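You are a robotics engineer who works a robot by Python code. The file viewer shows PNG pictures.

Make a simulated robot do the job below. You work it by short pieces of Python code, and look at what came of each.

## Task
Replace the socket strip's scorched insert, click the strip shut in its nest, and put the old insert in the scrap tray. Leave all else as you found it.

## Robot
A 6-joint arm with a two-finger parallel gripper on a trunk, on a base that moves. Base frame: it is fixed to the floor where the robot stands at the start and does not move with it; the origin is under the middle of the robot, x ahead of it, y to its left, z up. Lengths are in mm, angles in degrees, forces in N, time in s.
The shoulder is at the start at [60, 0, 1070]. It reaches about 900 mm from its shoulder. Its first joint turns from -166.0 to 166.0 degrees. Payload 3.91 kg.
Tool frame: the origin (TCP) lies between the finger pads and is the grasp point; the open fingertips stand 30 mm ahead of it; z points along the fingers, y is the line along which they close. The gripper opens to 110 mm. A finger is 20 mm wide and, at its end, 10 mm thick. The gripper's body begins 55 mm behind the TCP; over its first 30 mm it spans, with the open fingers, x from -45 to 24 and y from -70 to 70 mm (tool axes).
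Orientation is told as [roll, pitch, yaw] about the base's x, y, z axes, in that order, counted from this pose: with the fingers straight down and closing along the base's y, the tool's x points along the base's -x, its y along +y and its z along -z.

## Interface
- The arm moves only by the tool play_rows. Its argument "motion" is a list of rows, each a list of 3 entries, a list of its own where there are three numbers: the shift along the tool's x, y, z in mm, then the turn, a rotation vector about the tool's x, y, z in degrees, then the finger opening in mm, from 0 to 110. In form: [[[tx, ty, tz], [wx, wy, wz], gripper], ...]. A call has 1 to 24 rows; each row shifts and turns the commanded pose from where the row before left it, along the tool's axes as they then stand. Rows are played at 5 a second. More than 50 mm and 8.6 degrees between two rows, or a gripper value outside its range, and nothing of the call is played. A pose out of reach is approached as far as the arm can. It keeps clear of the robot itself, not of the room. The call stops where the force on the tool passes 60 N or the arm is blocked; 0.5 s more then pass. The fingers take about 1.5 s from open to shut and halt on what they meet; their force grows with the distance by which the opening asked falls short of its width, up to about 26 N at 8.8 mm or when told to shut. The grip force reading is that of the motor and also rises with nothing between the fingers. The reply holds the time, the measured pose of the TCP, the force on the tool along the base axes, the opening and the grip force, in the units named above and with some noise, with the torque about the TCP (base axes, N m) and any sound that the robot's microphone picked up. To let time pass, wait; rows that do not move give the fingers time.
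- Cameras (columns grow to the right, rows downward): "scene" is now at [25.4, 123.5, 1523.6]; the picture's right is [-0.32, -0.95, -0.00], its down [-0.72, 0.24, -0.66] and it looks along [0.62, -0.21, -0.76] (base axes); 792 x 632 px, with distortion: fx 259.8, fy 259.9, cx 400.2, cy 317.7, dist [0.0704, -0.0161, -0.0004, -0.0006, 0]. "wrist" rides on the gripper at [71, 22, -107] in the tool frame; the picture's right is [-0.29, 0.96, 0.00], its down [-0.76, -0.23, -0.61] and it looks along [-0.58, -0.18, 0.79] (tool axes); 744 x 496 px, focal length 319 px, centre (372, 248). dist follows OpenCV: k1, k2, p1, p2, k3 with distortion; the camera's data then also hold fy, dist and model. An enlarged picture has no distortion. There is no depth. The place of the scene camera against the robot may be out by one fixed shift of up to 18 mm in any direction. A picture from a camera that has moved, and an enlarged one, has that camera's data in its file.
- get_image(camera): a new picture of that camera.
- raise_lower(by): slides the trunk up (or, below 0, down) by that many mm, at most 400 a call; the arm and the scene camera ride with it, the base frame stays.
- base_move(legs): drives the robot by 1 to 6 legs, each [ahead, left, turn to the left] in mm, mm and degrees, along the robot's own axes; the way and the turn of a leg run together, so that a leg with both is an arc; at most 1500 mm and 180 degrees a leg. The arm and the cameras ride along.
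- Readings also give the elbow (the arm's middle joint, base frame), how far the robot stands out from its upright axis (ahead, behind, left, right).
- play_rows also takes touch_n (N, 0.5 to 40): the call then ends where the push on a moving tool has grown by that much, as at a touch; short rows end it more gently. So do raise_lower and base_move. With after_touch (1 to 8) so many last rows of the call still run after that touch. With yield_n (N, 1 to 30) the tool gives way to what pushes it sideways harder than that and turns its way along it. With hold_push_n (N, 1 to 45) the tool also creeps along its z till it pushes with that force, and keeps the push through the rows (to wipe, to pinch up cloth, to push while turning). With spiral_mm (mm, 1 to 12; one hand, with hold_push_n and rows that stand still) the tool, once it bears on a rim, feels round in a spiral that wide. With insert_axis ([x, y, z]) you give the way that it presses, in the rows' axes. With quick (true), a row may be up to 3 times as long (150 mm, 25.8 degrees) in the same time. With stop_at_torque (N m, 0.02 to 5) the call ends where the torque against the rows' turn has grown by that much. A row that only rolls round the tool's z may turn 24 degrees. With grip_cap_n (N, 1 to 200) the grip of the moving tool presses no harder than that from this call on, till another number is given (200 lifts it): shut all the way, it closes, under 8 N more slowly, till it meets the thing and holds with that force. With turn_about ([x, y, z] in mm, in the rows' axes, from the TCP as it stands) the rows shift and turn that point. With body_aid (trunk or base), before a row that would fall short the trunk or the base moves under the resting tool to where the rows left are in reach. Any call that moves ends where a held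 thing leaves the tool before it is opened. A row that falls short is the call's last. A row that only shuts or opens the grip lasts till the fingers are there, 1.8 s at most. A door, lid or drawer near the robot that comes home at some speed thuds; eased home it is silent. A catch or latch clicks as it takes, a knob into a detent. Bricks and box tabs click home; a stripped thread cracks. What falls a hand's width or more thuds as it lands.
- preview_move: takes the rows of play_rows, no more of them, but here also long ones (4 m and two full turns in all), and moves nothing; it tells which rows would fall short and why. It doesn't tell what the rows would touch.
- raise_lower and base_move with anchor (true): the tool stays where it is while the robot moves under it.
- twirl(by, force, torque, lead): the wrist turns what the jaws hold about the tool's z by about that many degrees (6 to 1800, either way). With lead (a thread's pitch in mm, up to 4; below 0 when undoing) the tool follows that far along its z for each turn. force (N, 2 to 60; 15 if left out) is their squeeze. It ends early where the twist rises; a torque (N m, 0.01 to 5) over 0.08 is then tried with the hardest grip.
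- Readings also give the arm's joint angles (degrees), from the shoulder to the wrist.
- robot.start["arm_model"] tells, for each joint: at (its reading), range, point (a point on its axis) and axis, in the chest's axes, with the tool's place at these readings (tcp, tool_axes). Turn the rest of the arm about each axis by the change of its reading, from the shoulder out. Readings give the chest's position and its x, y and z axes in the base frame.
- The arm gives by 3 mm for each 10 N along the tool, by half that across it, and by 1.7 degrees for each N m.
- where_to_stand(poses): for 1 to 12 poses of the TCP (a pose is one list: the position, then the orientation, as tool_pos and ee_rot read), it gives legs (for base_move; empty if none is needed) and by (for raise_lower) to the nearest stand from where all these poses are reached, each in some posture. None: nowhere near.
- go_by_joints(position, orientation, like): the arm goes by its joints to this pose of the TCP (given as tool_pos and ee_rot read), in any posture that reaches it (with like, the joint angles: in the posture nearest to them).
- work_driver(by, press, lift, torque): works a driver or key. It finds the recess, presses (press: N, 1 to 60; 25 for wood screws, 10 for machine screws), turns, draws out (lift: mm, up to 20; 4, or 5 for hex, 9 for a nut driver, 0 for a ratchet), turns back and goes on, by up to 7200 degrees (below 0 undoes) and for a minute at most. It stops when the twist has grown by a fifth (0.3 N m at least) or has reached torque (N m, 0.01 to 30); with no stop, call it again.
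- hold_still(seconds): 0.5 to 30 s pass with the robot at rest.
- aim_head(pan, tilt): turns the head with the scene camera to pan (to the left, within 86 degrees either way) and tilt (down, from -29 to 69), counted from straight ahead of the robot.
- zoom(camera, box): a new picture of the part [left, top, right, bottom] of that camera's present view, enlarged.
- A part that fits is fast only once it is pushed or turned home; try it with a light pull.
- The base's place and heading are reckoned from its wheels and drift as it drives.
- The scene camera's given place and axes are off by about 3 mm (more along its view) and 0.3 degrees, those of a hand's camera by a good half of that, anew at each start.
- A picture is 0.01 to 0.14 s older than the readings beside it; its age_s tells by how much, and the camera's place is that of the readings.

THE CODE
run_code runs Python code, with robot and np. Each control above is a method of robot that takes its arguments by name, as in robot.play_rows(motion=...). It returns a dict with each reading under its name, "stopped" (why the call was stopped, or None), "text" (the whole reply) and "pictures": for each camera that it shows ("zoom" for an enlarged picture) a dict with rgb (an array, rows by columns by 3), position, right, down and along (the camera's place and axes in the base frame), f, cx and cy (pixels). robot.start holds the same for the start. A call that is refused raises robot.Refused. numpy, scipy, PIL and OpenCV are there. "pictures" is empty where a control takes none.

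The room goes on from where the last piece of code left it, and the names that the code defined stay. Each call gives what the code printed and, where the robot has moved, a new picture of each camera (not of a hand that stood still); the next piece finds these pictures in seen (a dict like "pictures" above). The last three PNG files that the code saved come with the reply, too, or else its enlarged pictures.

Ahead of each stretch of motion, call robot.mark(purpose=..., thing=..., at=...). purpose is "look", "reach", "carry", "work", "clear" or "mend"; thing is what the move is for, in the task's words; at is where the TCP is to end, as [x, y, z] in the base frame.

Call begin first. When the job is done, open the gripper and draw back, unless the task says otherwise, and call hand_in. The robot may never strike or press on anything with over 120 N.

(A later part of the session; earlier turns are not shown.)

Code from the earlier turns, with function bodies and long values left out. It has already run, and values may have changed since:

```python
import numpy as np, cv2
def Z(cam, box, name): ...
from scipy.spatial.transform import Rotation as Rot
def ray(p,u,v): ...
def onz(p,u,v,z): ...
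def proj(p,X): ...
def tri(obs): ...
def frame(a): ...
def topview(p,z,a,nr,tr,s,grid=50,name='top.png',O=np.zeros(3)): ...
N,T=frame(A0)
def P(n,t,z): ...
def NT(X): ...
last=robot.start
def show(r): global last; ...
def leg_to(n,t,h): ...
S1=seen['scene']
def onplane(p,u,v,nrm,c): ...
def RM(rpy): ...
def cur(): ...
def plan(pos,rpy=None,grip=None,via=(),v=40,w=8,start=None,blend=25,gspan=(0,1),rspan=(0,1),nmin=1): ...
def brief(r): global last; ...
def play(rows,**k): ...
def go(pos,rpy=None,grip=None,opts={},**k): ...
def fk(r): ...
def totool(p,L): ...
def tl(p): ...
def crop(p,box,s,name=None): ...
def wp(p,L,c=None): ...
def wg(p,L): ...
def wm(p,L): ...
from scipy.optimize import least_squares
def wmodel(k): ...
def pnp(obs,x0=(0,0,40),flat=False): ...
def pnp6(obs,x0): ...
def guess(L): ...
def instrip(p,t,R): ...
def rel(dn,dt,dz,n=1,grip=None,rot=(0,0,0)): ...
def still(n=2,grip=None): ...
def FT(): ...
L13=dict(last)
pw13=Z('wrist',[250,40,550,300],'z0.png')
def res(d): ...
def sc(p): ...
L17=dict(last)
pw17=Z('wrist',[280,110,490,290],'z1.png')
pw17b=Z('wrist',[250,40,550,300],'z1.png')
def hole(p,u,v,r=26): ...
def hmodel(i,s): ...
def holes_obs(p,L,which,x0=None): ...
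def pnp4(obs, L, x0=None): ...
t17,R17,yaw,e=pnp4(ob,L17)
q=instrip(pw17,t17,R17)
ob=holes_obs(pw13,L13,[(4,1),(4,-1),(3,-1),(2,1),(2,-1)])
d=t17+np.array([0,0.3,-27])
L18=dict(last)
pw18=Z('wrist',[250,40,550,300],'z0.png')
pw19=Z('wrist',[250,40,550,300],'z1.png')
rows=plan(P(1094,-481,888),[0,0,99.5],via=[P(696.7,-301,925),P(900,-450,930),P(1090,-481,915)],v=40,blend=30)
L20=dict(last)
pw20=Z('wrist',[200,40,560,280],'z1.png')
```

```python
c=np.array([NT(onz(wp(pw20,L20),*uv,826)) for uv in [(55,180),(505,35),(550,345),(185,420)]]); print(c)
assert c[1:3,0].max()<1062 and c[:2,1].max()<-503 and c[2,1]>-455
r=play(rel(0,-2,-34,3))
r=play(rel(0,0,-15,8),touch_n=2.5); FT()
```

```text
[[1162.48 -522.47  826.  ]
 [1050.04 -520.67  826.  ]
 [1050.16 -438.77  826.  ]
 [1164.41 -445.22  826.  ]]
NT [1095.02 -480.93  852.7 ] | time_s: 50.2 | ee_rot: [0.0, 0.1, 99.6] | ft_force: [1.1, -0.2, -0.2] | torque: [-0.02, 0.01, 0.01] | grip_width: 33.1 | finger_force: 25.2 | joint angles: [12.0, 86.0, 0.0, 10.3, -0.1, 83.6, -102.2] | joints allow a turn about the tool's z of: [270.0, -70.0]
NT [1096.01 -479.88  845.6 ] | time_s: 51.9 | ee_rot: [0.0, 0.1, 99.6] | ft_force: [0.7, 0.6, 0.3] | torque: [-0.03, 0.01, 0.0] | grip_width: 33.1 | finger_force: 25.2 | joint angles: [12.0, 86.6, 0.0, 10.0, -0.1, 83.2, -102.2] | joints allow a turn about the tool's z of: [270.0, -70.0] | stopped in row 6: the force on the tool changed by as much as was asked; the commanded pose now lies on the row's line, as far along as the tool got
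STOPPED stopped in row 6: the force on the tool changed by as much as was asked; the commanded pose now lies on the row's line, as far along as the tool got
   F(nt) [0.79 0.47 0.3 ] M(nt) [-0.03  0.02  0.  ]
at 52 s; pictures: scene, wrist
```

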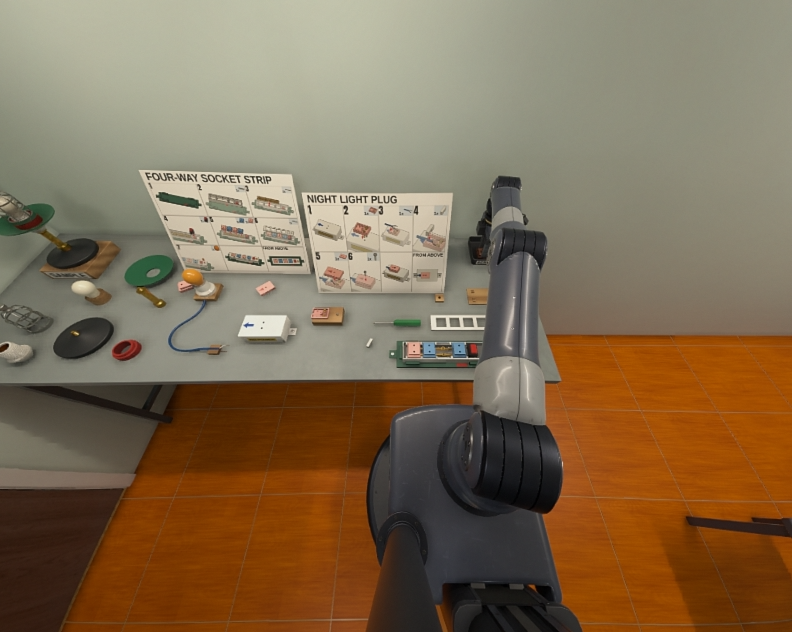

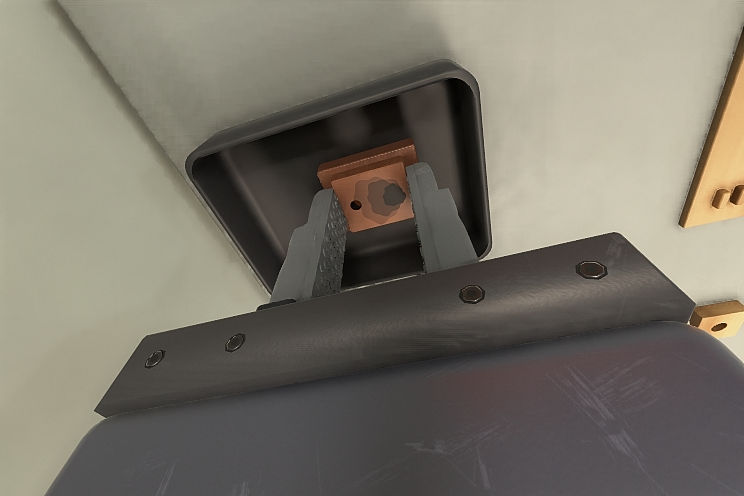

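```python
robot.mark(purpose='clear',thing="old insert",at=P(770,-300,1000).tolist())
r=play([[[0,0,0],[0,0,0],44]])
rows=plan(P(770,-300,1000),[0,0,40],48,via=[P(1094,-480,915),P(880,-440,985)],v=42,blend=35,rspan=(0.25,1),gspan=(0.3,0.6))
print(len(rows),robot.preview_move(motion=rows)['text'])
r=play(rows)
ptray=Z('scene',[440,220,530,290],'z1.png')
x,y,h=last['robot x, y, heading']; nb=NT([x,y,0]); print(nb)
robot.mark(purpose='reach',thing="new insert",at=P(942,533,843).tolist())
show(robot.base_move(legs=[leg_to(nb[0]+5,135,9.7)]))
```

```text
NT [1096.13 -479.8   845.7 ] | time_s: 52.4 | ee_rot: [0.1, 0.1, 99.6] | ft_force: [0.0, -0.6, -0.4] | mean force: [-0.15, 0.1, -0.13] | torque: [0.01, -0.04, 0.01] | grip_width: 43.8 | finger_force: 0.0 | joint angles: [12.0, 86.7, 0.0, 9.8, -0.1, 83.4, -102.1] | joints allow a turn about the tool's z of: [270.0, -70.0]
13 every row is in reach
NT [ 769.95 -301.36 1000.9 ] | time_s: 56.1 | ee_rot: [-0.1, 0.0, 40.2] | ft_force: [0.6, -0.2, 0.7] | torque: [-0.03, -0.03, -0.03] | grip_width: 46.9 | finger_force: 0.0 | joint angles: [-5.3, 19.7, 0.0, 105.2, -0.1, 55.1, -25.3] | joints allow a turn about the tool's z of: [190.0, -140.0]
[ 360.73 -327.7     0.  ]
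time_s: 59.0
tool_pos: [735.9, 301.8, 1000.7]
ee_rot: [-0.1, 0.0, 40.0]
ft_force: [0.5, -0.6, -0.6]
torque: [-0.02, 0.02, -0.01]
grip_width: 46.9
finger_force: 0.1
joint angles: [-5.3, 19.6, 0.0, 105.2, -0.1, 55.1, -25.3]
elbow: [485.7, 237.1, 1420.1]
trunk travel left (down, up): [-510.0, 80.0]
robot x, y, heading: [333.2, 202.7, 9.4]
stands out: [461.0, 296.0, 296.0, 296.0]
chest position: [337.0, 203.5, 1069.6]
chest axes: [[0.9867, 0.1628, -0.0004], [-0.1628, 0.9867, -0.0002], [0.0004, 0.0003, 1.0]]
head pan, tilt: [-0.1, 58.0]
at 59 s; pictures: scene, wrist, z1.png
```

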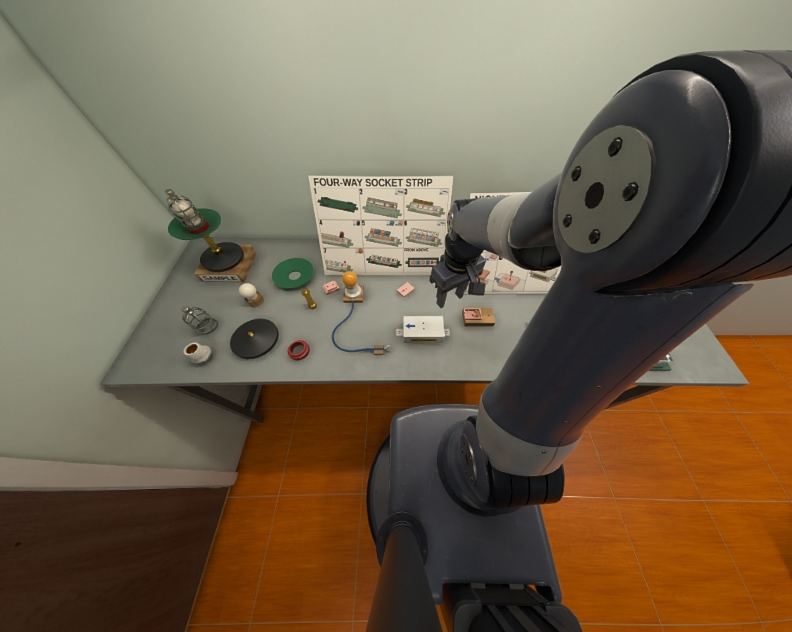

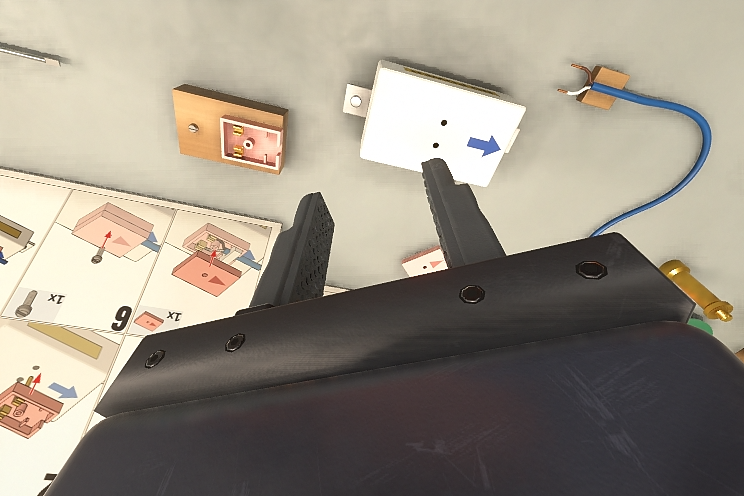

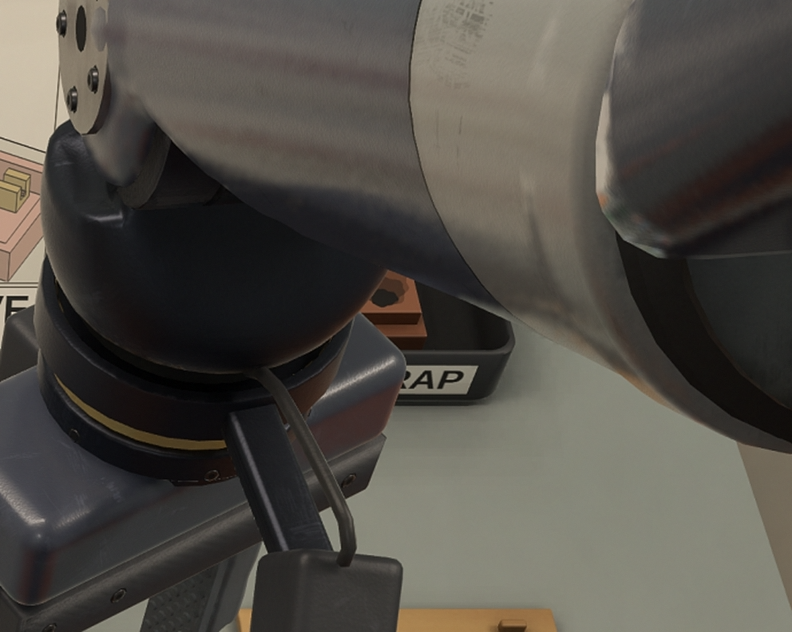

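```python
S21=seen['scene']; W21=seen['wrist']; L21=dict(last)
ps21=Z('scene',[290,258,378,322],'z1.png')
# drift of the base: same things seen from both stands
ps21b=Z('scene',[365,300,465,365],'z2.png')
c1=crop(S1,(205,300,305,365),8,'z3.png')
```

```text
at 59 s; pictures: z1.png, z2.png, z3.png
```

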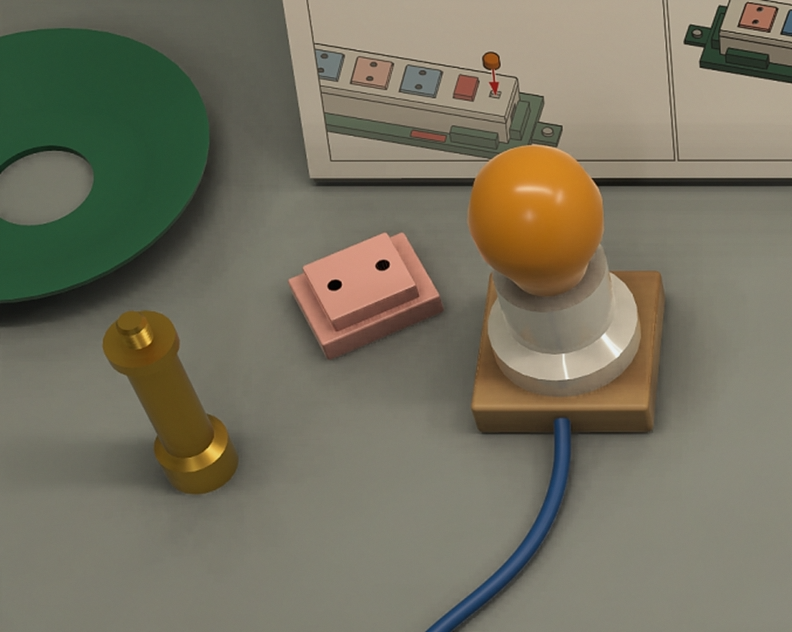

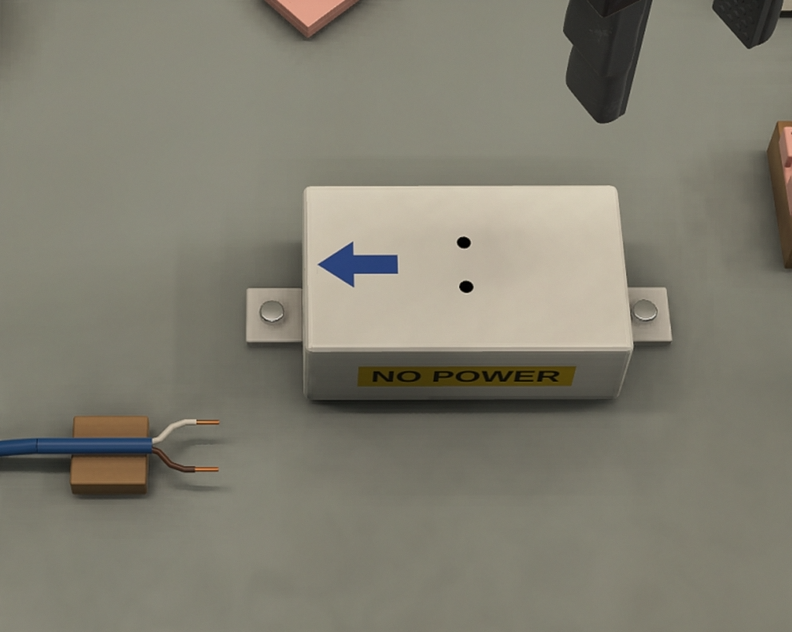

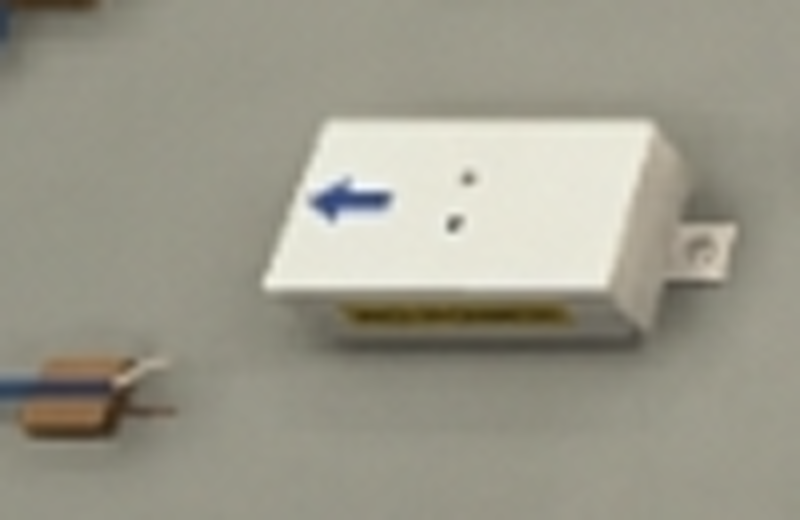

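```python
q=sc(ps21); ZT=801
print('drift',NT(onz(sc(ps21b),645,310,806)),NT(onz(sc(c1),701,247,806)),NT(onz(wp(W21,L21),356,101,806)))
h1=onz(q,335,285,ZT+16.5);h2=onz(q,382.5,265,ZT+16.5); C=(h1+h2)/2
dv=h1-h2; yawI=np.degrees(np.arctan2(dv[1],dv[0]))-90
print(NT(C),np.linalg.norm(dv),yawI)
e1=onz(q,328,356,ZT)-onz(q,443,311,ZT); print(np.degrees(np.arctan2(e1[1],e1[0]))-90,np.linalg.norm(e1))
Rg=RM([0,0,yawI])
bl=onz(q,479,432,ZT);br=onz(q,652,431,ZT); w=np.linalg.norm(bl-br); B=(bl+br)/2+N*w/2; print('lamp',NT(B),w)
Bc=onplane(q,536,212,N,B@N); o,d1=ray(q,469,214);_,d2=ray(q,603,212); rad=np.linalg.norm(d1-d2)/2*np.linalg.norm(Bc-o)
print('bulb',NT(Bc),rad,'in tool',Rg.T@(Bc-(C+[0,0,25])))
Pb=onz(q,203,462,ZT); Pt=onplane(q,131,323,N,Pb@N); print('post',NT(Pb),NT(Pt),'in tool',Rg.T@(Pt-(C+[0,0,25])))
print('board',NT(onz(q,311,184,ZT)))
```

```text
drift [777.72 153.22 806.  ] [777.52 147.21 806.  ] [775.68 154.24 806.  ]
[952.45 527.31 817.5 ] 18.757447219642817 39.490531530348335
37.06433441028058 45.14082610660171
lamp [923.91 448.47 801.  ] 62.61434009452278
bulb [923.91 448.21 885.44] 22.314374325501113 in tool [ 63.87 -54.69 -42.94]
post [880.56 577.53 801.  ] [880.56 578.42 881.99] in tool [ 37.27  79.95 -39.49]
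board [1011.22  557.27  801.  ]
at 59 s; pictures: none, as the robot has not moved
```

```python
robot.mark(purpose='reach',thing="new insert",at=P(951.5,527.7,843).tolist())
rows=plan(P(951.5,527.7,875),[0,0,38.5],46,via=[P(951.5,527.7,990)],v=42,blend=45,rspan=(0,0.6),gspan=(0,0.5))
rows=[[a,b,48] for a,b,c in rows]
print(len(rows),robot.preview_move(motion=rows)['text'])
r=play(rows)
L22=dict(last)
pw22=Z('wrist',[280,90,470,220],'z1.png')
ps22=Z('scene',[280,230,400,325],'z2.png')
```

```text
14 every row is in reach
NT [951.28 528.82 875.3 ] | time_s: 62.7 | ee_rot: [-0.2, 0.1, 38.5] | ft_force: [-0.7, -0.1, -0.7] | torque: [0.0, 0.0, 0.0] | grip_width: 46.9 | finger_force: 0.1 | joint angles: [-36.8, 72.8, 0.0, 33.9, -0.1, 73.3, 7.7] | joints allow a turn about the tool's z of: [160.0, -180.0]
at 63 s; pictures: scene, wrist, z1.png, z2.png
```

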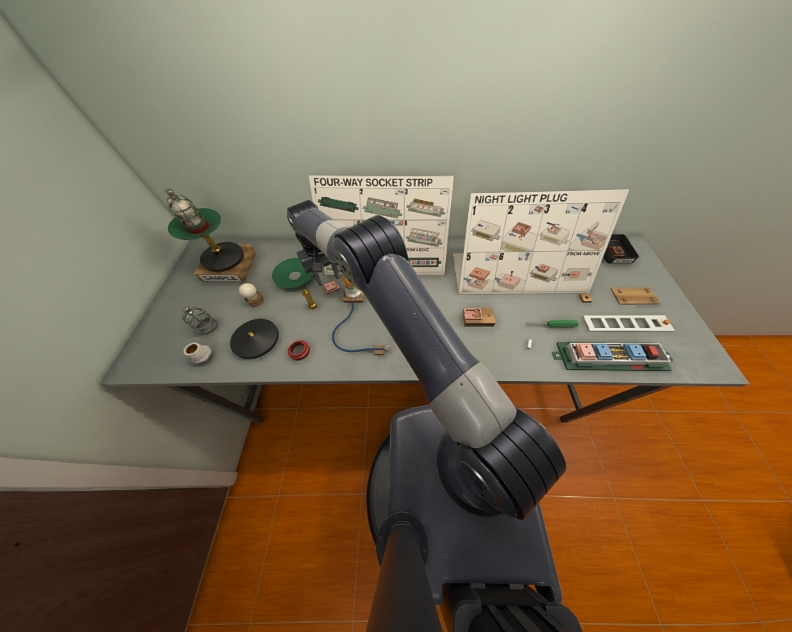

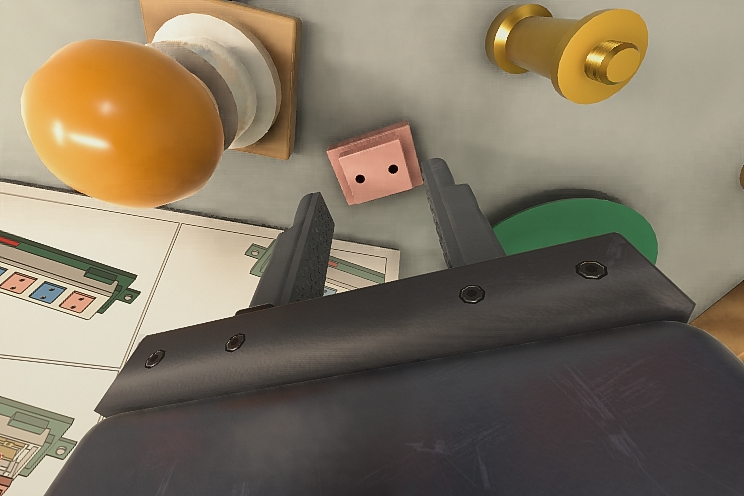

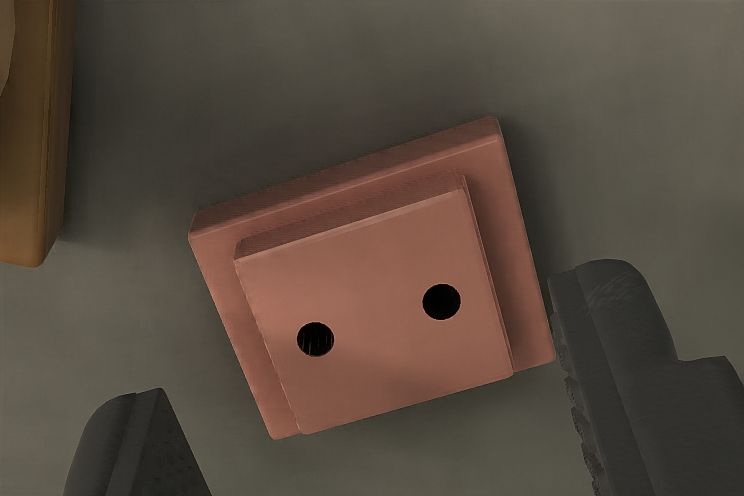

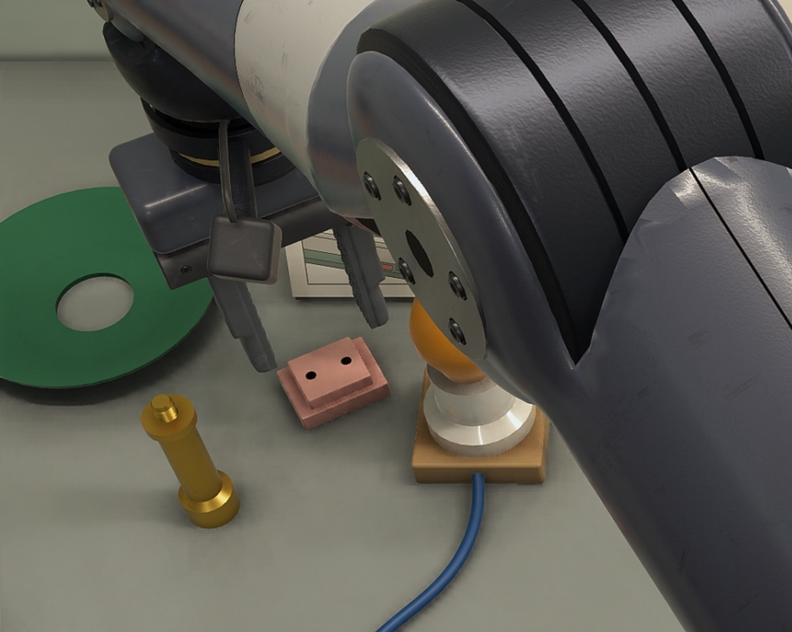

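```python
S22=seen['scene']
ob=[(hmodel(3,-1),pw22,*hole(pw22,315,339,32)),(hmodel(3,1),pw22,*hole(pw22,441,302,32))]
ob2=[((14.5,-16.45,-2),pw22,235,261),((14.5,16.45,-2),pw22,465,187),((-14.4,16.45,-2),pw22,513,375),((-14.4,-16.45,-2),pw22,302,434),
((17.5,-23.05,4.7),pw22,188,236),((17.5,23.05,4.7),pw22,501,136),((-17.4,23.05,4.7),pw22,556,360),((-17.4,-23.05,4.7),pw22,273,440)]
for o in (ob,ob2,ob+ob2):
    t22,R22,yaw22,e=pnp4(o,L22,x0=[0,0,60,38.5]); print(t22,yaw22,e,NT(L22['tool_pos']+RM(L22['ee_rot'])@t22))
ps22b=Z('scene',[550,300,690,385],'z2.png')
```

```text
[-1.82  0.48 60.21] 39.415602888836254 0.0 [952.66 529.88 815.09]
[-0.98  0.84 58.53] 39.323561475598225 0.72 [951.75 529.8  816.76]
[-1.01  0.81 58.55] 39.32556588256242 0.78 [951.79 529.78 816.75]
at 63 s; pictures: z2.png
```

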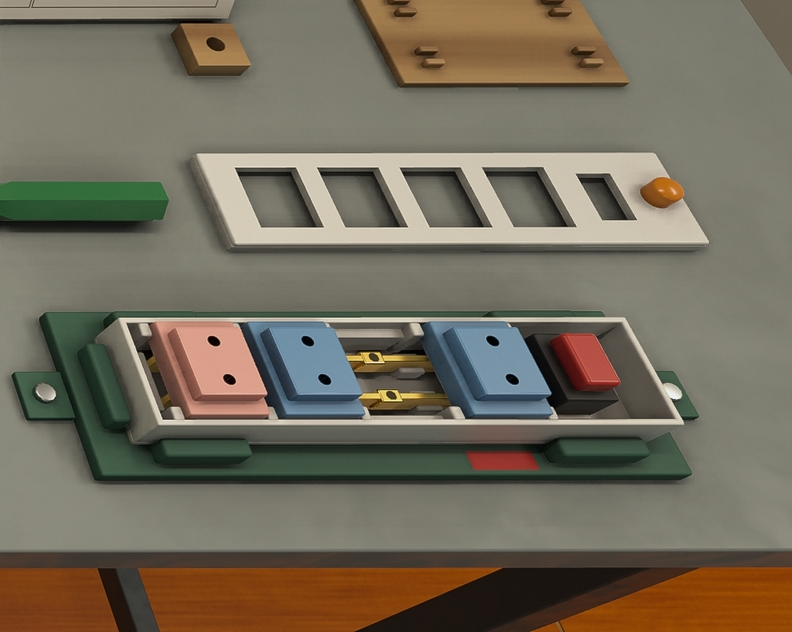

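```python
d=np.array([-1.3,0.7,32.0])
robot.mark(purpose='reach',thing="new insert",at=(L22['tool_pos']+RM(L22['ee_rot'])@d).tolist())
r=play([[(d*w).tolist(),[0,0,-0.85*w],48] for w in (0.25,0.35,0.25,0.1,0.05)]); FT()
r=play([[[0,0,0],[0,0,0],23]])
L23=dict(last)
pw23=Z('wrist',[280,110,490,250],'z1.png')
```

```text
NT [952.92 529.45 842.8 ] | time_s: 64.0 | ee_rot: [-0.2, 0.3, 39.5] | ft_force: [-0.2, 0.2, 0.0] | torque: [-0.01, 0.02, -0.02] | grip_width: 46.9 | finger_force: 0.1 | joint angles: [-36.9, 75.9, 0.0, 33.2, -0.2, 71.1, 6.7] | joints allow a turn about the tool's z of: [160.0, -180.0]
   F(nt) [-0.16  0.23  0.  ] M(nt) [-0.01  0.02 -0.02]
NT [952.65 529.09 842.7 ] | time_s: 64.8 | ee_rot: [0.2, 0.1, 39.7] | ft_force: [0.1, 0.9, -0.6] | mean force: [0.18, -0.25, -0.12] | torque: [-0.01, 0.02, 0.0] | grip_width: 33.2 | finger_force: 25.8 | joint angles: [-36.7, 75.7, 0.0, 33.7, 0.3, 70.6, 6.5] | joints allow a turn about the tool's z of: [160.0, -180.0]
at 65 s; pictures: scene, wrist, z1.png
```

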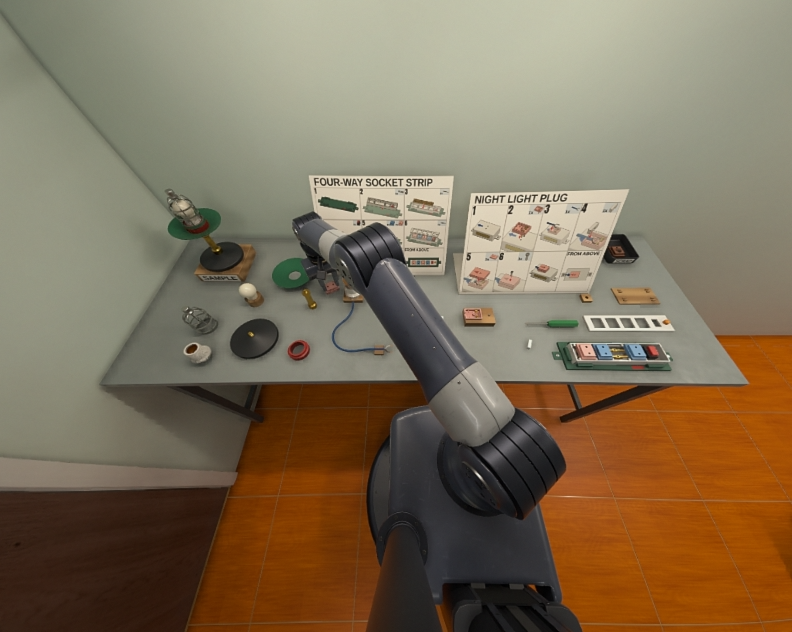

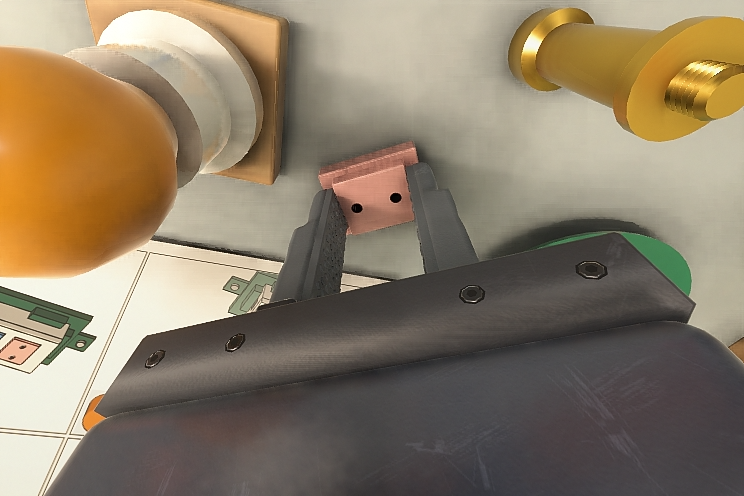

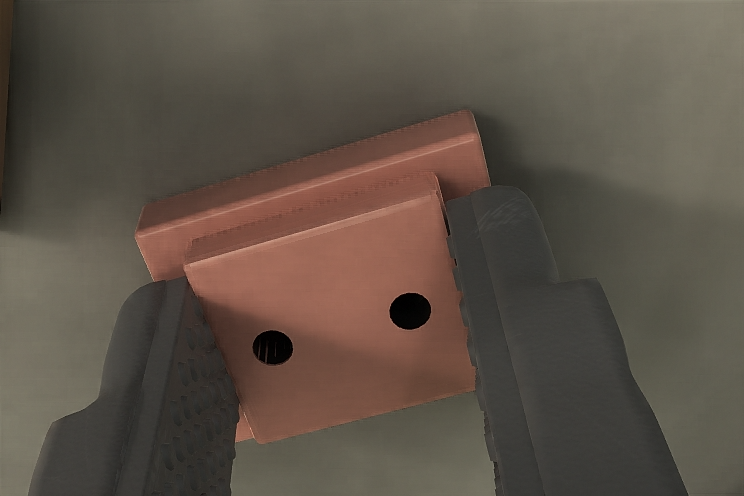

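```python
q=sc(ps22b)
hs=np.array([NT(onz(q,*uv,842.6)) for uv in [(307.5,341),(324,380),(492,341),(512.5,380),(214,341),(230,380)]]); print(hs)
cS=hs[:4].mean(0); print(cS)
ob=[(hmodel(3,-1),pw23,*hole(pw23,272,348,32)),(hmodel(3,1),pw23,*hole(pw23,410,311,32))]
print('in hand',pnp4(ob,L23,x0=[0,0,27,39.5])[::2])
SO=P(cS[0],cS[1],840.6); SR=RM([0,0,99.5])
robot.mark(purpose='carry',thing="new insert",at=P(cS[0],cS[1],867.5).tolist())
p0=NT(last['tool_pos'])
rows=plan(P(cS[0],cS[1],895),[0,0,99.5],via=[P(p0[0],p0[1],1000),P(cS[0]+5,cS[1]+20,960)],v=49.5,blend=45,rspan=(0.18,0.85))
print(len(rows))
if len(rows)>24:
    rowsA=plan(P(p0[0],p0[1],905),v=25)
    r=play(rowsA)
    rows=plan(P(cS[0],cS[1],895),[0,0,99.5],via=[P(p0[0],p0[1],1000),P(cS[0]+8,cS[1]+30,950)],v=49.5,blend=45,rspan=(0.13,0.85))
print(len(rows),robot.preview_move(motion=rows[:24])['text'])
r=play(rows)
L24=dict(last)
pw24=Z('wrist',[250,40,550,300],'z1.png')
```

```text
[[ 708.12 -255.37  842.6 ]
 [ 688.86 -254.87  842.6 ]
 [ 707.29 -339.27  842.6 ]
 [ 688.01 -339.4   842.6 ]
 [ 708.54 -212.86  842.6 ]
 [ 689.27 -212.72  842.6 ]]
[ 698.07 -297.23  842.6 ]
in hand (array([-1.77, -0.07, 28.09]), np.float64(39.58239254996366))
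23
23 every row is in reach
NT [ 693.73 -294.86  895.  ] | time_s: 70.4 | ee_rot: [-0.2, 0.2, 99.4] | ft_force: [0.3, -0.2, 0.3] | torque: [-0.01, -0.02, 0.04] | grip_width: 33.2 | finger_force: 26.4 | joint angles: [58.0, 50.0, 0.0, 76.8, 0.0, 52.9, -147.8] | joints allow a turn about the tool's z of: [320.0, -20.0]
at 70 s; pictures: scene, wrist, z1.png
```

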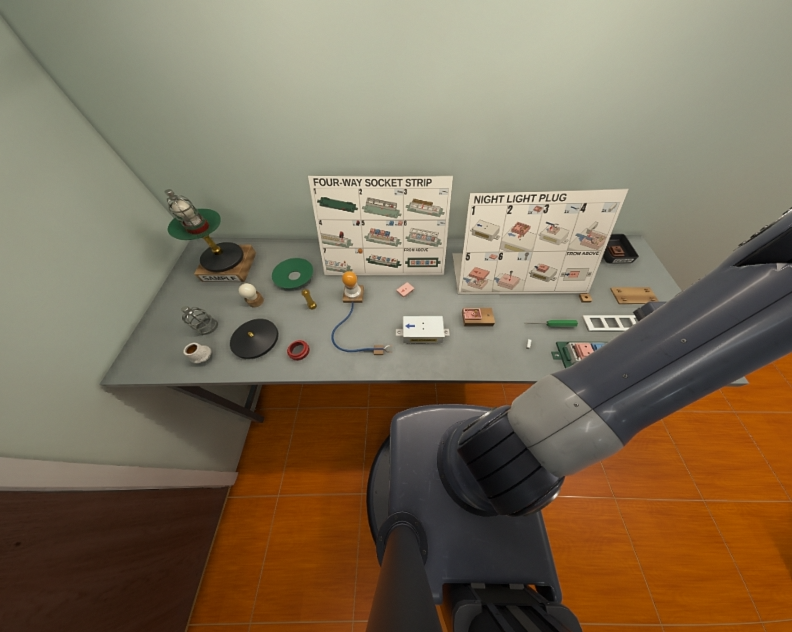

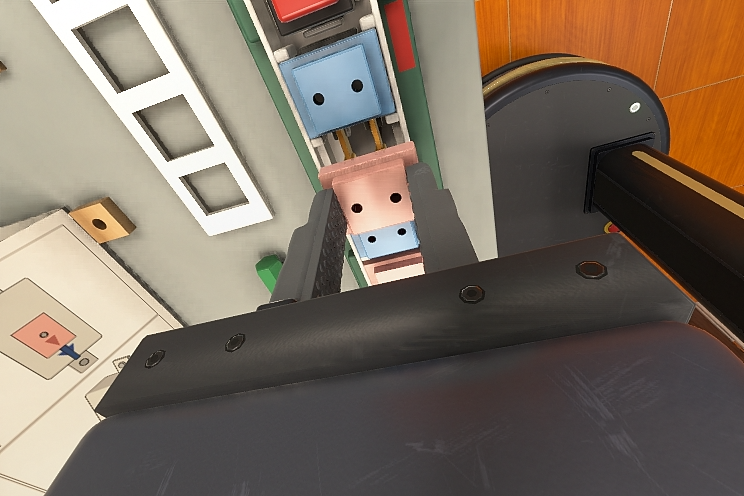

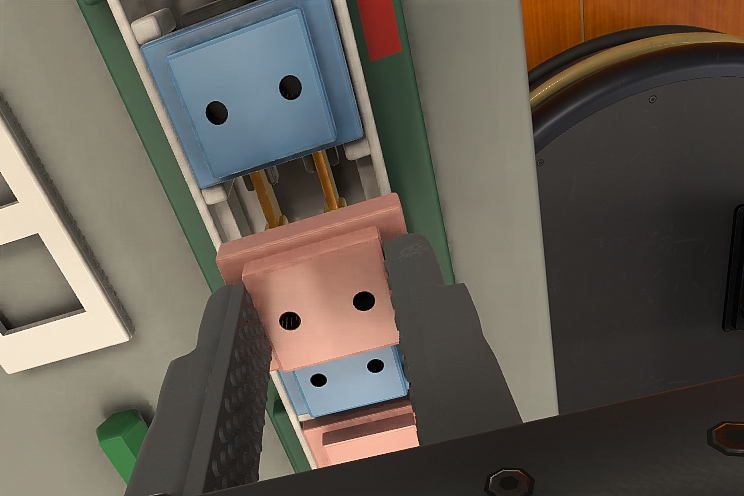

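```python
def hobs(p,d,r=26): return [(hmodel(*k),p,*hole(p,*uv,r)) for k,uv in d.items()]
o18=hobs(pw18,{(4,-1):(222,146),(4,1):(309,118),(2,-1):(333,437),(2,1):(397,423)},19)
print('old, seated',pnp4(o18,L18,x0=[0,0,27,99.5])[::2], 'its hole',onz(tl(pw18),*hole(pw18,288,315,19),25.5))
o24=hobs(pw24,{(4,-1):(217,112),(4,1):(290,87),(2,-1):(318,380),(2,1):(375,366)},18)
t24,R24,yaw24,e=pnp4(o24,L24); print(t24,yaw24,e,NT(L24['tool_pos']+RM(L24['ee_rot'])@t24))
q=instrip(pw24,t24,R24); print([onz(q,*o[2:],-2) for o in o24])
oi=hobs(pw24,{(3,-1):(289,321),(3,1):(364,301)},19)
print('held',pnp4(oi,L24,x0=[0,0,27,99.5])[::2])
for z in (26,27,28):
    a=[onz(tl(pw24),*uv,z+4.7) for uv in [(216,256),(402,209)]]; b=[onz(tl(pw19),*uv,z+4.7) for uv in [(215,250),(400,203)]]
    print(z,np.mean([onz(tl(pw24),*o[2:],z-2) for o in oi],0),np.linalg.norm(a[0]-a[1]),np.linalg.norm(b[0]-b[1]))
```

```text
old, seated (array([ 0.37, -0.37, 27.33]), np.float64(99.61199834369772)) its hole [ 0.25 -9.52 25.5 ]
[ 2.04 -4.56 55.28] 99.70713023937996 0.16 [ 698.47 -297.14  839.75]
[array([42.02, -9.52, -2.  ]), array([42.01,  9.52, -2.  ]), array([-42.05,  -9.51,  -2.  ]), array([-41.99,   9.5 ,  -2.  ])]
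held (array([-1.7 , -0.11, 28.08]), np.float64(99.57863511153627))
26 [-0.56  0.2  24.  ] 45.508326122020314 44.99645465644063
27 [-1.11  0.05 25.  ] 45.83881505536832 45.32322629519475
28 [-1.65 -0.1  26.  ] 46.16930398871632 45.649997933948846
at 70 s; pictures: none, as the robot has not moved
```

```python
IH=np.array([-1.1,0.05,27.0])
d=t24+R24@np.array([0,0,-11.5])-IH; print(d)
r=play([[[d[0]*.55,d[1]*.55,d[2]*.3],[0,0,-0.1],23],[[d[0]*.45,d[1]*.45,d[2]*.4],[0,0,-0.05],23],[[0,0,d[2]*.3],[0,0,0],23]]); FT()
L25=dict(last)
pw25=Z('wrist',[250,40,550,300],'z1.png')
def strip_pose(p,L,t0,which=((4,-1),(4,1),(2,-1),(2,1)),r=18):
    ob=[]
    for k in which:
        uv=proj(tl(p),hmodel(*k)+t0)[0]; uv=hole(p,*uv,r+4); ob.append((hmodel(*k),p,*hole(p,*uv,r)))
    return pnp4(ob,L,x0=np.r_[t0,99.5])
t25,R25,yaw25,e=strip_pose(pw25,L25,t24-d); print(t25,yaw25,e,t25-IH)
```

```text
[ 3.18 -4.65 16.78]
NT [ 699.41 -299.    880.3 ] | time_s: 71.3 | ee_rot: [-0.2, 0.2, 99.4] | ft_force: [0.8, 0.0, -0.3] | torque: [0.04, 0.0, 0.0] | grip_width: 33.2 | finger_force: 26.5 | joint angles: [57.6, 52.3, 0.0, 75.6, 0.0, 51.7, -147.6] | joints allow a turn about the tool's z of: [320.0, -20.0]
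   F(nt) [ 0.79 -0.14 -0.3 ] M(nt) [ 0.04 -0.01  0.  ]
[-1.19  0.91 39.42] 99.69940260879176 0.15 [-0.09  0.86 12.42]
at 71 s; pictures: scene, wrist, z1.png
```

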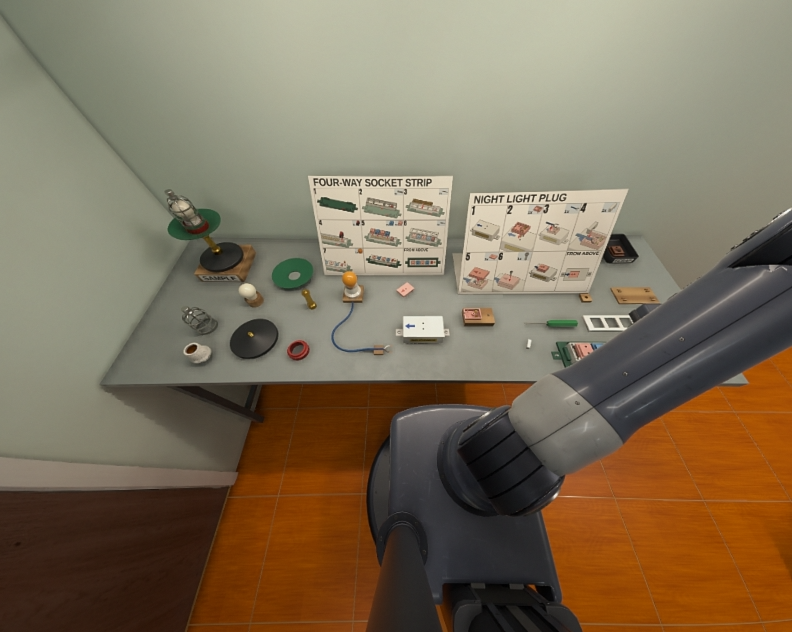

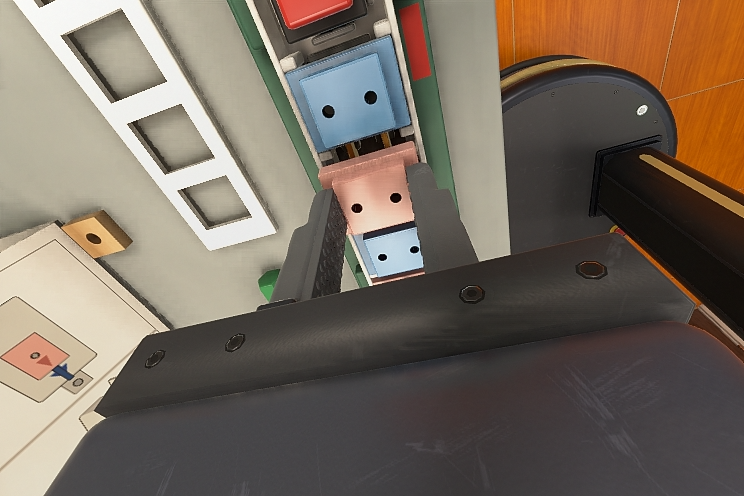

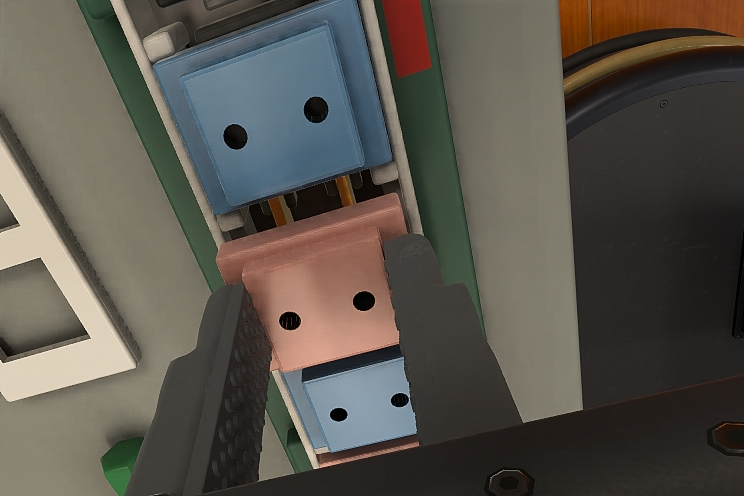

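```python
rows=[[[-0.1,0.8,2.0],[0,0,-0.1],23]]+[[[0,0,1.8],[0,0,0],23]]*8
r=play(rows,touch_n=6); FT()
L26=dict(last)
pw26=Z('wrist',[250,40,550,300],'z1.png')
dz=L25['tool_pos'][2]-L26['tool_pos'][2]
t26,R26,yaw26,e=strip_pose(pw26,L26,t25-[0,0.8,dz]); print(t26,yaw26,e,t26-IH)
```

```text
NT [ 699.02 -297.72  867.7 ] | time_s: 73.7 | ee_rot: [-0.1, 0.1, 99.4] | ft_force: [-0.4, 0.3, -0.4] | torque: [0.06, 0.02, 0.06] | grip_width: 33.2 | finger_force: 25.8 | joint angles: [57.7, 53.7, 0.0, 75.5, 0.0, 50.5, -147.7] | joints allow a turn about the tool's z of: [320.0, -20.0] | stopped in row 9: the force on the tool changed by as much as was asked; the commanded pose now lies on the row's line, as far along as the tool got
STOPPED stopped in row 9: the force on the tool changed by as much as was asked; the commanded pose now lies on the row's line, as far along as the tool got
   F(nt) [-0.34  0.36 -0.4 ] M(nt) [0.06 0.01 0.06]
[-1.14  0.62 27.21] 99.5491828093805 0.18 [-0.04  0.57  0.21]
at 74 s; pictures: scene, wrist, z1.png
```

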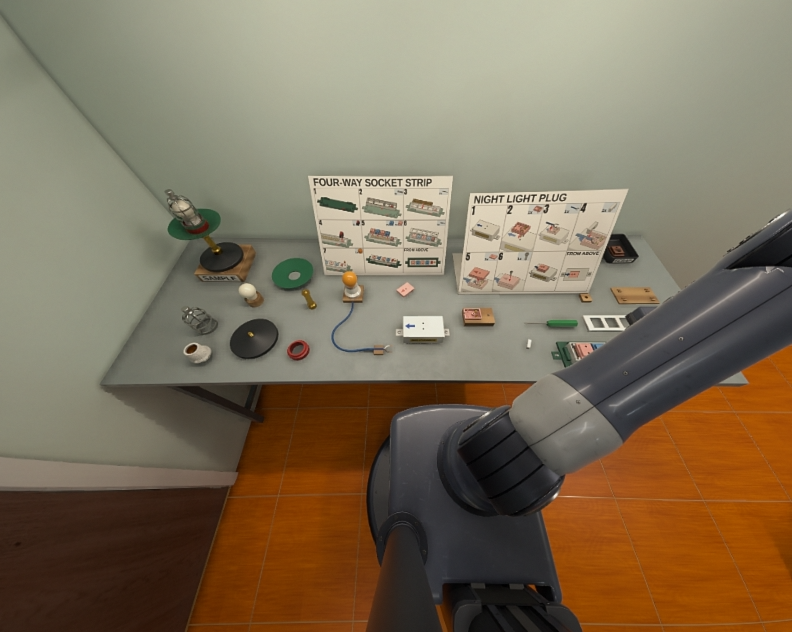

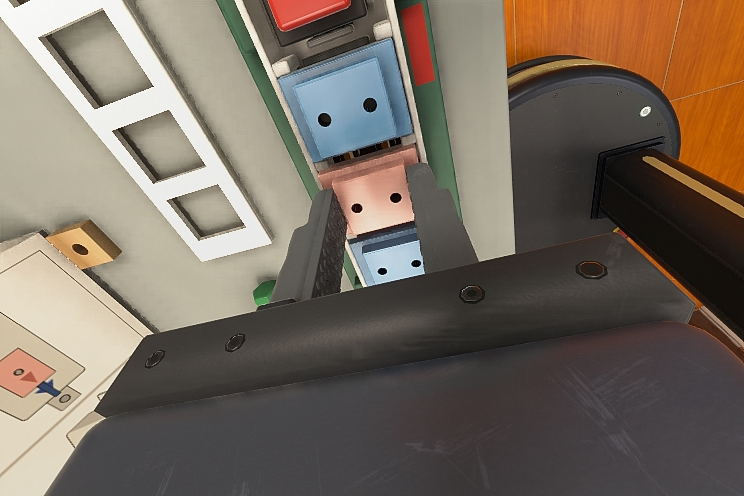

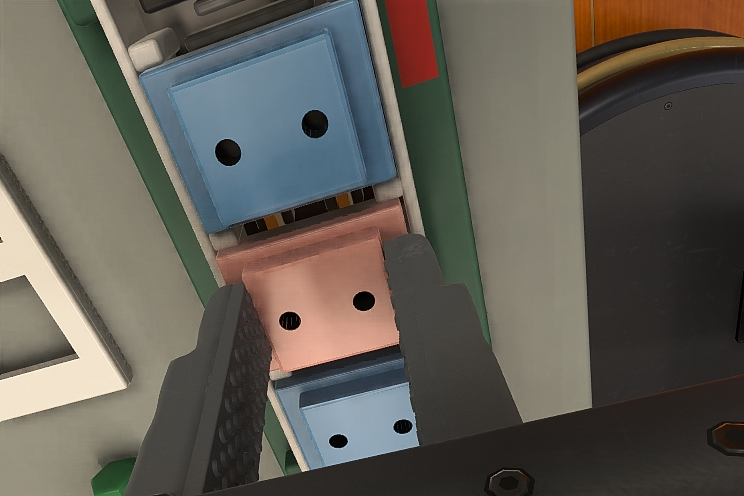

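```python
W26=seen['wrist']
q=wp(W26,L26)
w=np.array([NT(onz(q,*uv,808.3)) for uv in [(112,131),(176,110),(205,166),(152,184),(162,202),(217,184),(239,226),(192,241)]]); print(w, w[:4].mean(0), w[4:].mean(0))
SO=np.array(L26['tool_pos'])+RM(L26['ee_rot'])@t26; SOstrip=SO.copy(); print(NT(SO))
c2,c1_=w[:4].mean(0),w[4:].mean(0); cl=c2+(c2-c1_)/np.linalg.norm(c2-c1_)*44.3; print(cl)
assert abs(cl[0]-803.5)<5 and abs(cl[1]+389.5)<6
robot.mark(purpose='clear',thing="new insert",at=P(699,-297.7,900).tolist())
r=play([[[0,0,0],[0,0,0],43]])
robot.mark(purpose='reach',thing="socket strip's lid",at=P(cl[0],cl[1],833).tolist())
p0=NT(last['tool_pos'])
rows=plan(P(cl[0],cl[1],848),[0,0,99.4],65,via=[P(p0[0],p0[1],904),P(cl[0],cl[1],900)],v=30,gspan=(0.25,0.7))
print(robot.preview_move(motion=rows)['text'])
r=play(rows)
L27=dict(last)
pw27=Z('wrist',[250,40,550,300],'z1.png')
```

```text
[[ 821.78 -358.7   808.3 ]
 [ 783.67 -357.37  808.3 ]
 [ 787.6  -328.09  808.3 ]
 [ 823.   -327.92  808.3 ]
 [ 825.51 -316.5   808.3 ]
 [ 787.6  -316.77  808.3 ]
 [ 791.18 -287.89  808.3 ]
 [ 826.51 -286.84  808.3 ]] [ 804.01 -343.02  808.3 ] [ 807.7 -302.   808.3]
[ 698.46 -296.62  840.49]
[ 800.04 -387.14  808.3 ]
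NT [ 698.74 -298.17  867.5 ] | time_s: 74.5 | ee_rot: [-0.1, 0.1, 99.4] | ft_force: [0.1, 0.2, -0.7] | mean force: [-0.18, 0.28, -0.19] | torque: [0.02, -0.02, -0.01] | grip_width: 42.9 | finger_force: 0.0 | joint angles: [57.7, 53.8, 0.0, 75.5, 0.0, 50.6, -147.7] | joints allow a turn about the tool's z of: [320.0, -20.0]
every row is in reach
NT [ 798.66 -386.98  847.7 ] | time_s: 76.8 | ee_rot: [0.0, -0.1, 99.4] | ft_force: [0.5, 0.6, 0.2] | torque: [0.0, 0.01, 0.0] | grip_width: 65.2 | finger_force: 0.0 | joint angles: [54.2, 74.1, 0.0, 36.2, 0.0, 69.7, -144.2] | joints allow a turn about the tool's z of: [310.0, -20.0]
at 77 s; pictures: scene, wrist, z1.png
```

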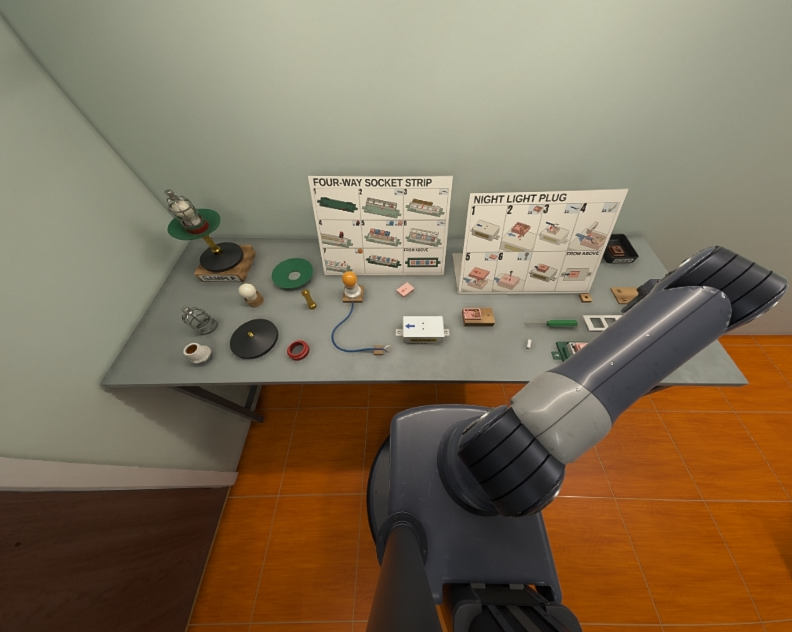

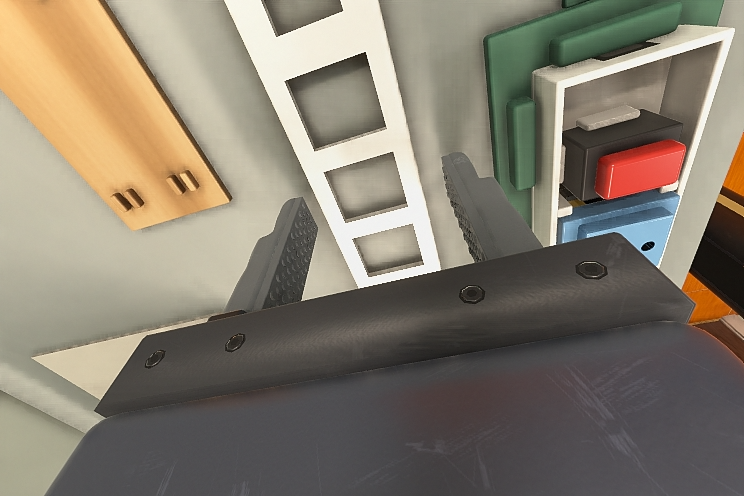

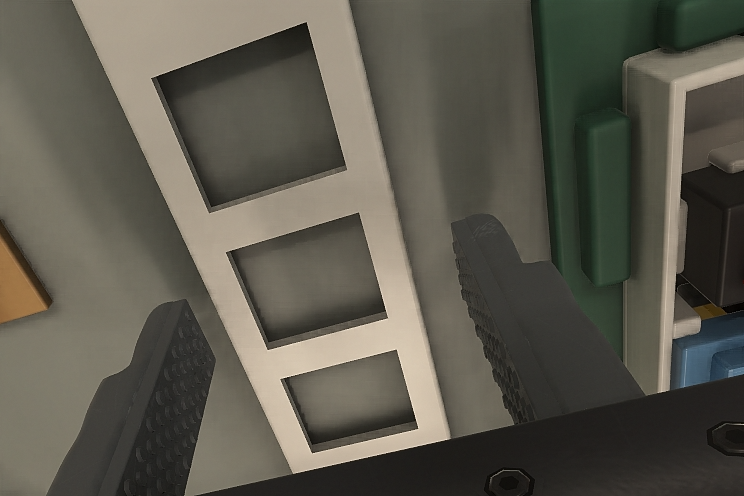

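```python
f27={'w4BR':(151,78),'w4FR':(307,22),'w4FL':(347,169),'w4BL':(209,213),'w3BR':(226,252),'w3FR':(359,212),'w3FL':(388,318),'w3BL':(268,350),'w2BR':(280,379),'w2FR':(397,349),'w2FL':(418,429),'w2BL':(312,453)}
t27,R27,yaw27,e=pnp4([(wmodel(k),pw27,*v) for k,v in f27.items()],L27,x0=[0,-4,40,99.4]); print(t27,yaw27,e,NT(L27['tool_pos']+RM(L27['ee_rot'])@t27))
d=t27-np.array([-2.0,0,24.7]); print(d)
assert abs(d[0])<5 and abs(d[1])<7 and 11<d[2]<18
dy=-(yaw27-L27['ee_rot'][2])
r=play([[[d[0]*.7,d[1]*.7,d[2]*.3],[0,0,dy],65],[[d[0]*.3,d[1]*.3,d[2]*.45],[0,0,0],65],[[0,0,d[2]*.25],[0,0,0],65]]); FT()
r=play([[[0,0,0],[0,0,0],42]]); FT()
L28=dict(last)
pw28=Z('wrist',[250,40,550,300],'z1.png')
```

```text
[-0.72 -4.17 39.66] 99.69307237950237 0.25 [ 802.83 -386.22  808.04]
[ 1.28 -4.17 14.96]
NT [ 804.41 -387.78  833.3 ] | time_s: 77.9 | ee_rot: [0.1, -0.1, 99.9] | ft_force: [-0.3, 0.1, -0.7] | torque: [0.01, -0.01, -0.01] | grip_width: 65.2 | finger_force: 0.0 | joint angles: [54.0, 76.3, 0.0, 34.3, 0.0, 69.5, -144.4] | joints allow a turn about the tool's z of: [310.0, -20.0]
   F(nt) [-0.28  0.15 -0.7 ] M(nt) [ 0.01 -0.01 -0.01]
NT [ 803.47 -387.92  833.9 ] | time_s: 78.7 | ee_rot: [-0.4, 0.0, 99.8] | ft_force: [-0.4, 0.4, -0.8] | mean force: [-0.23, 0.1, 0.03] | torque: [0.06, 0.06, -0.02] | grip_width: 53.2 | finger_force: 25.5 | joint angles: [54.1, 76.2, 0.0, 34.5, 0.4, 69.2, -144.7] | joints allow a turn about the tool's z of: [310.0, -20.0]
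   F(nt) [-0.21  0.14  0.03] M(nt) [ 0.07  0.05 -0.02]
at 79 s; pictures: scene, wrist, z1.png
```

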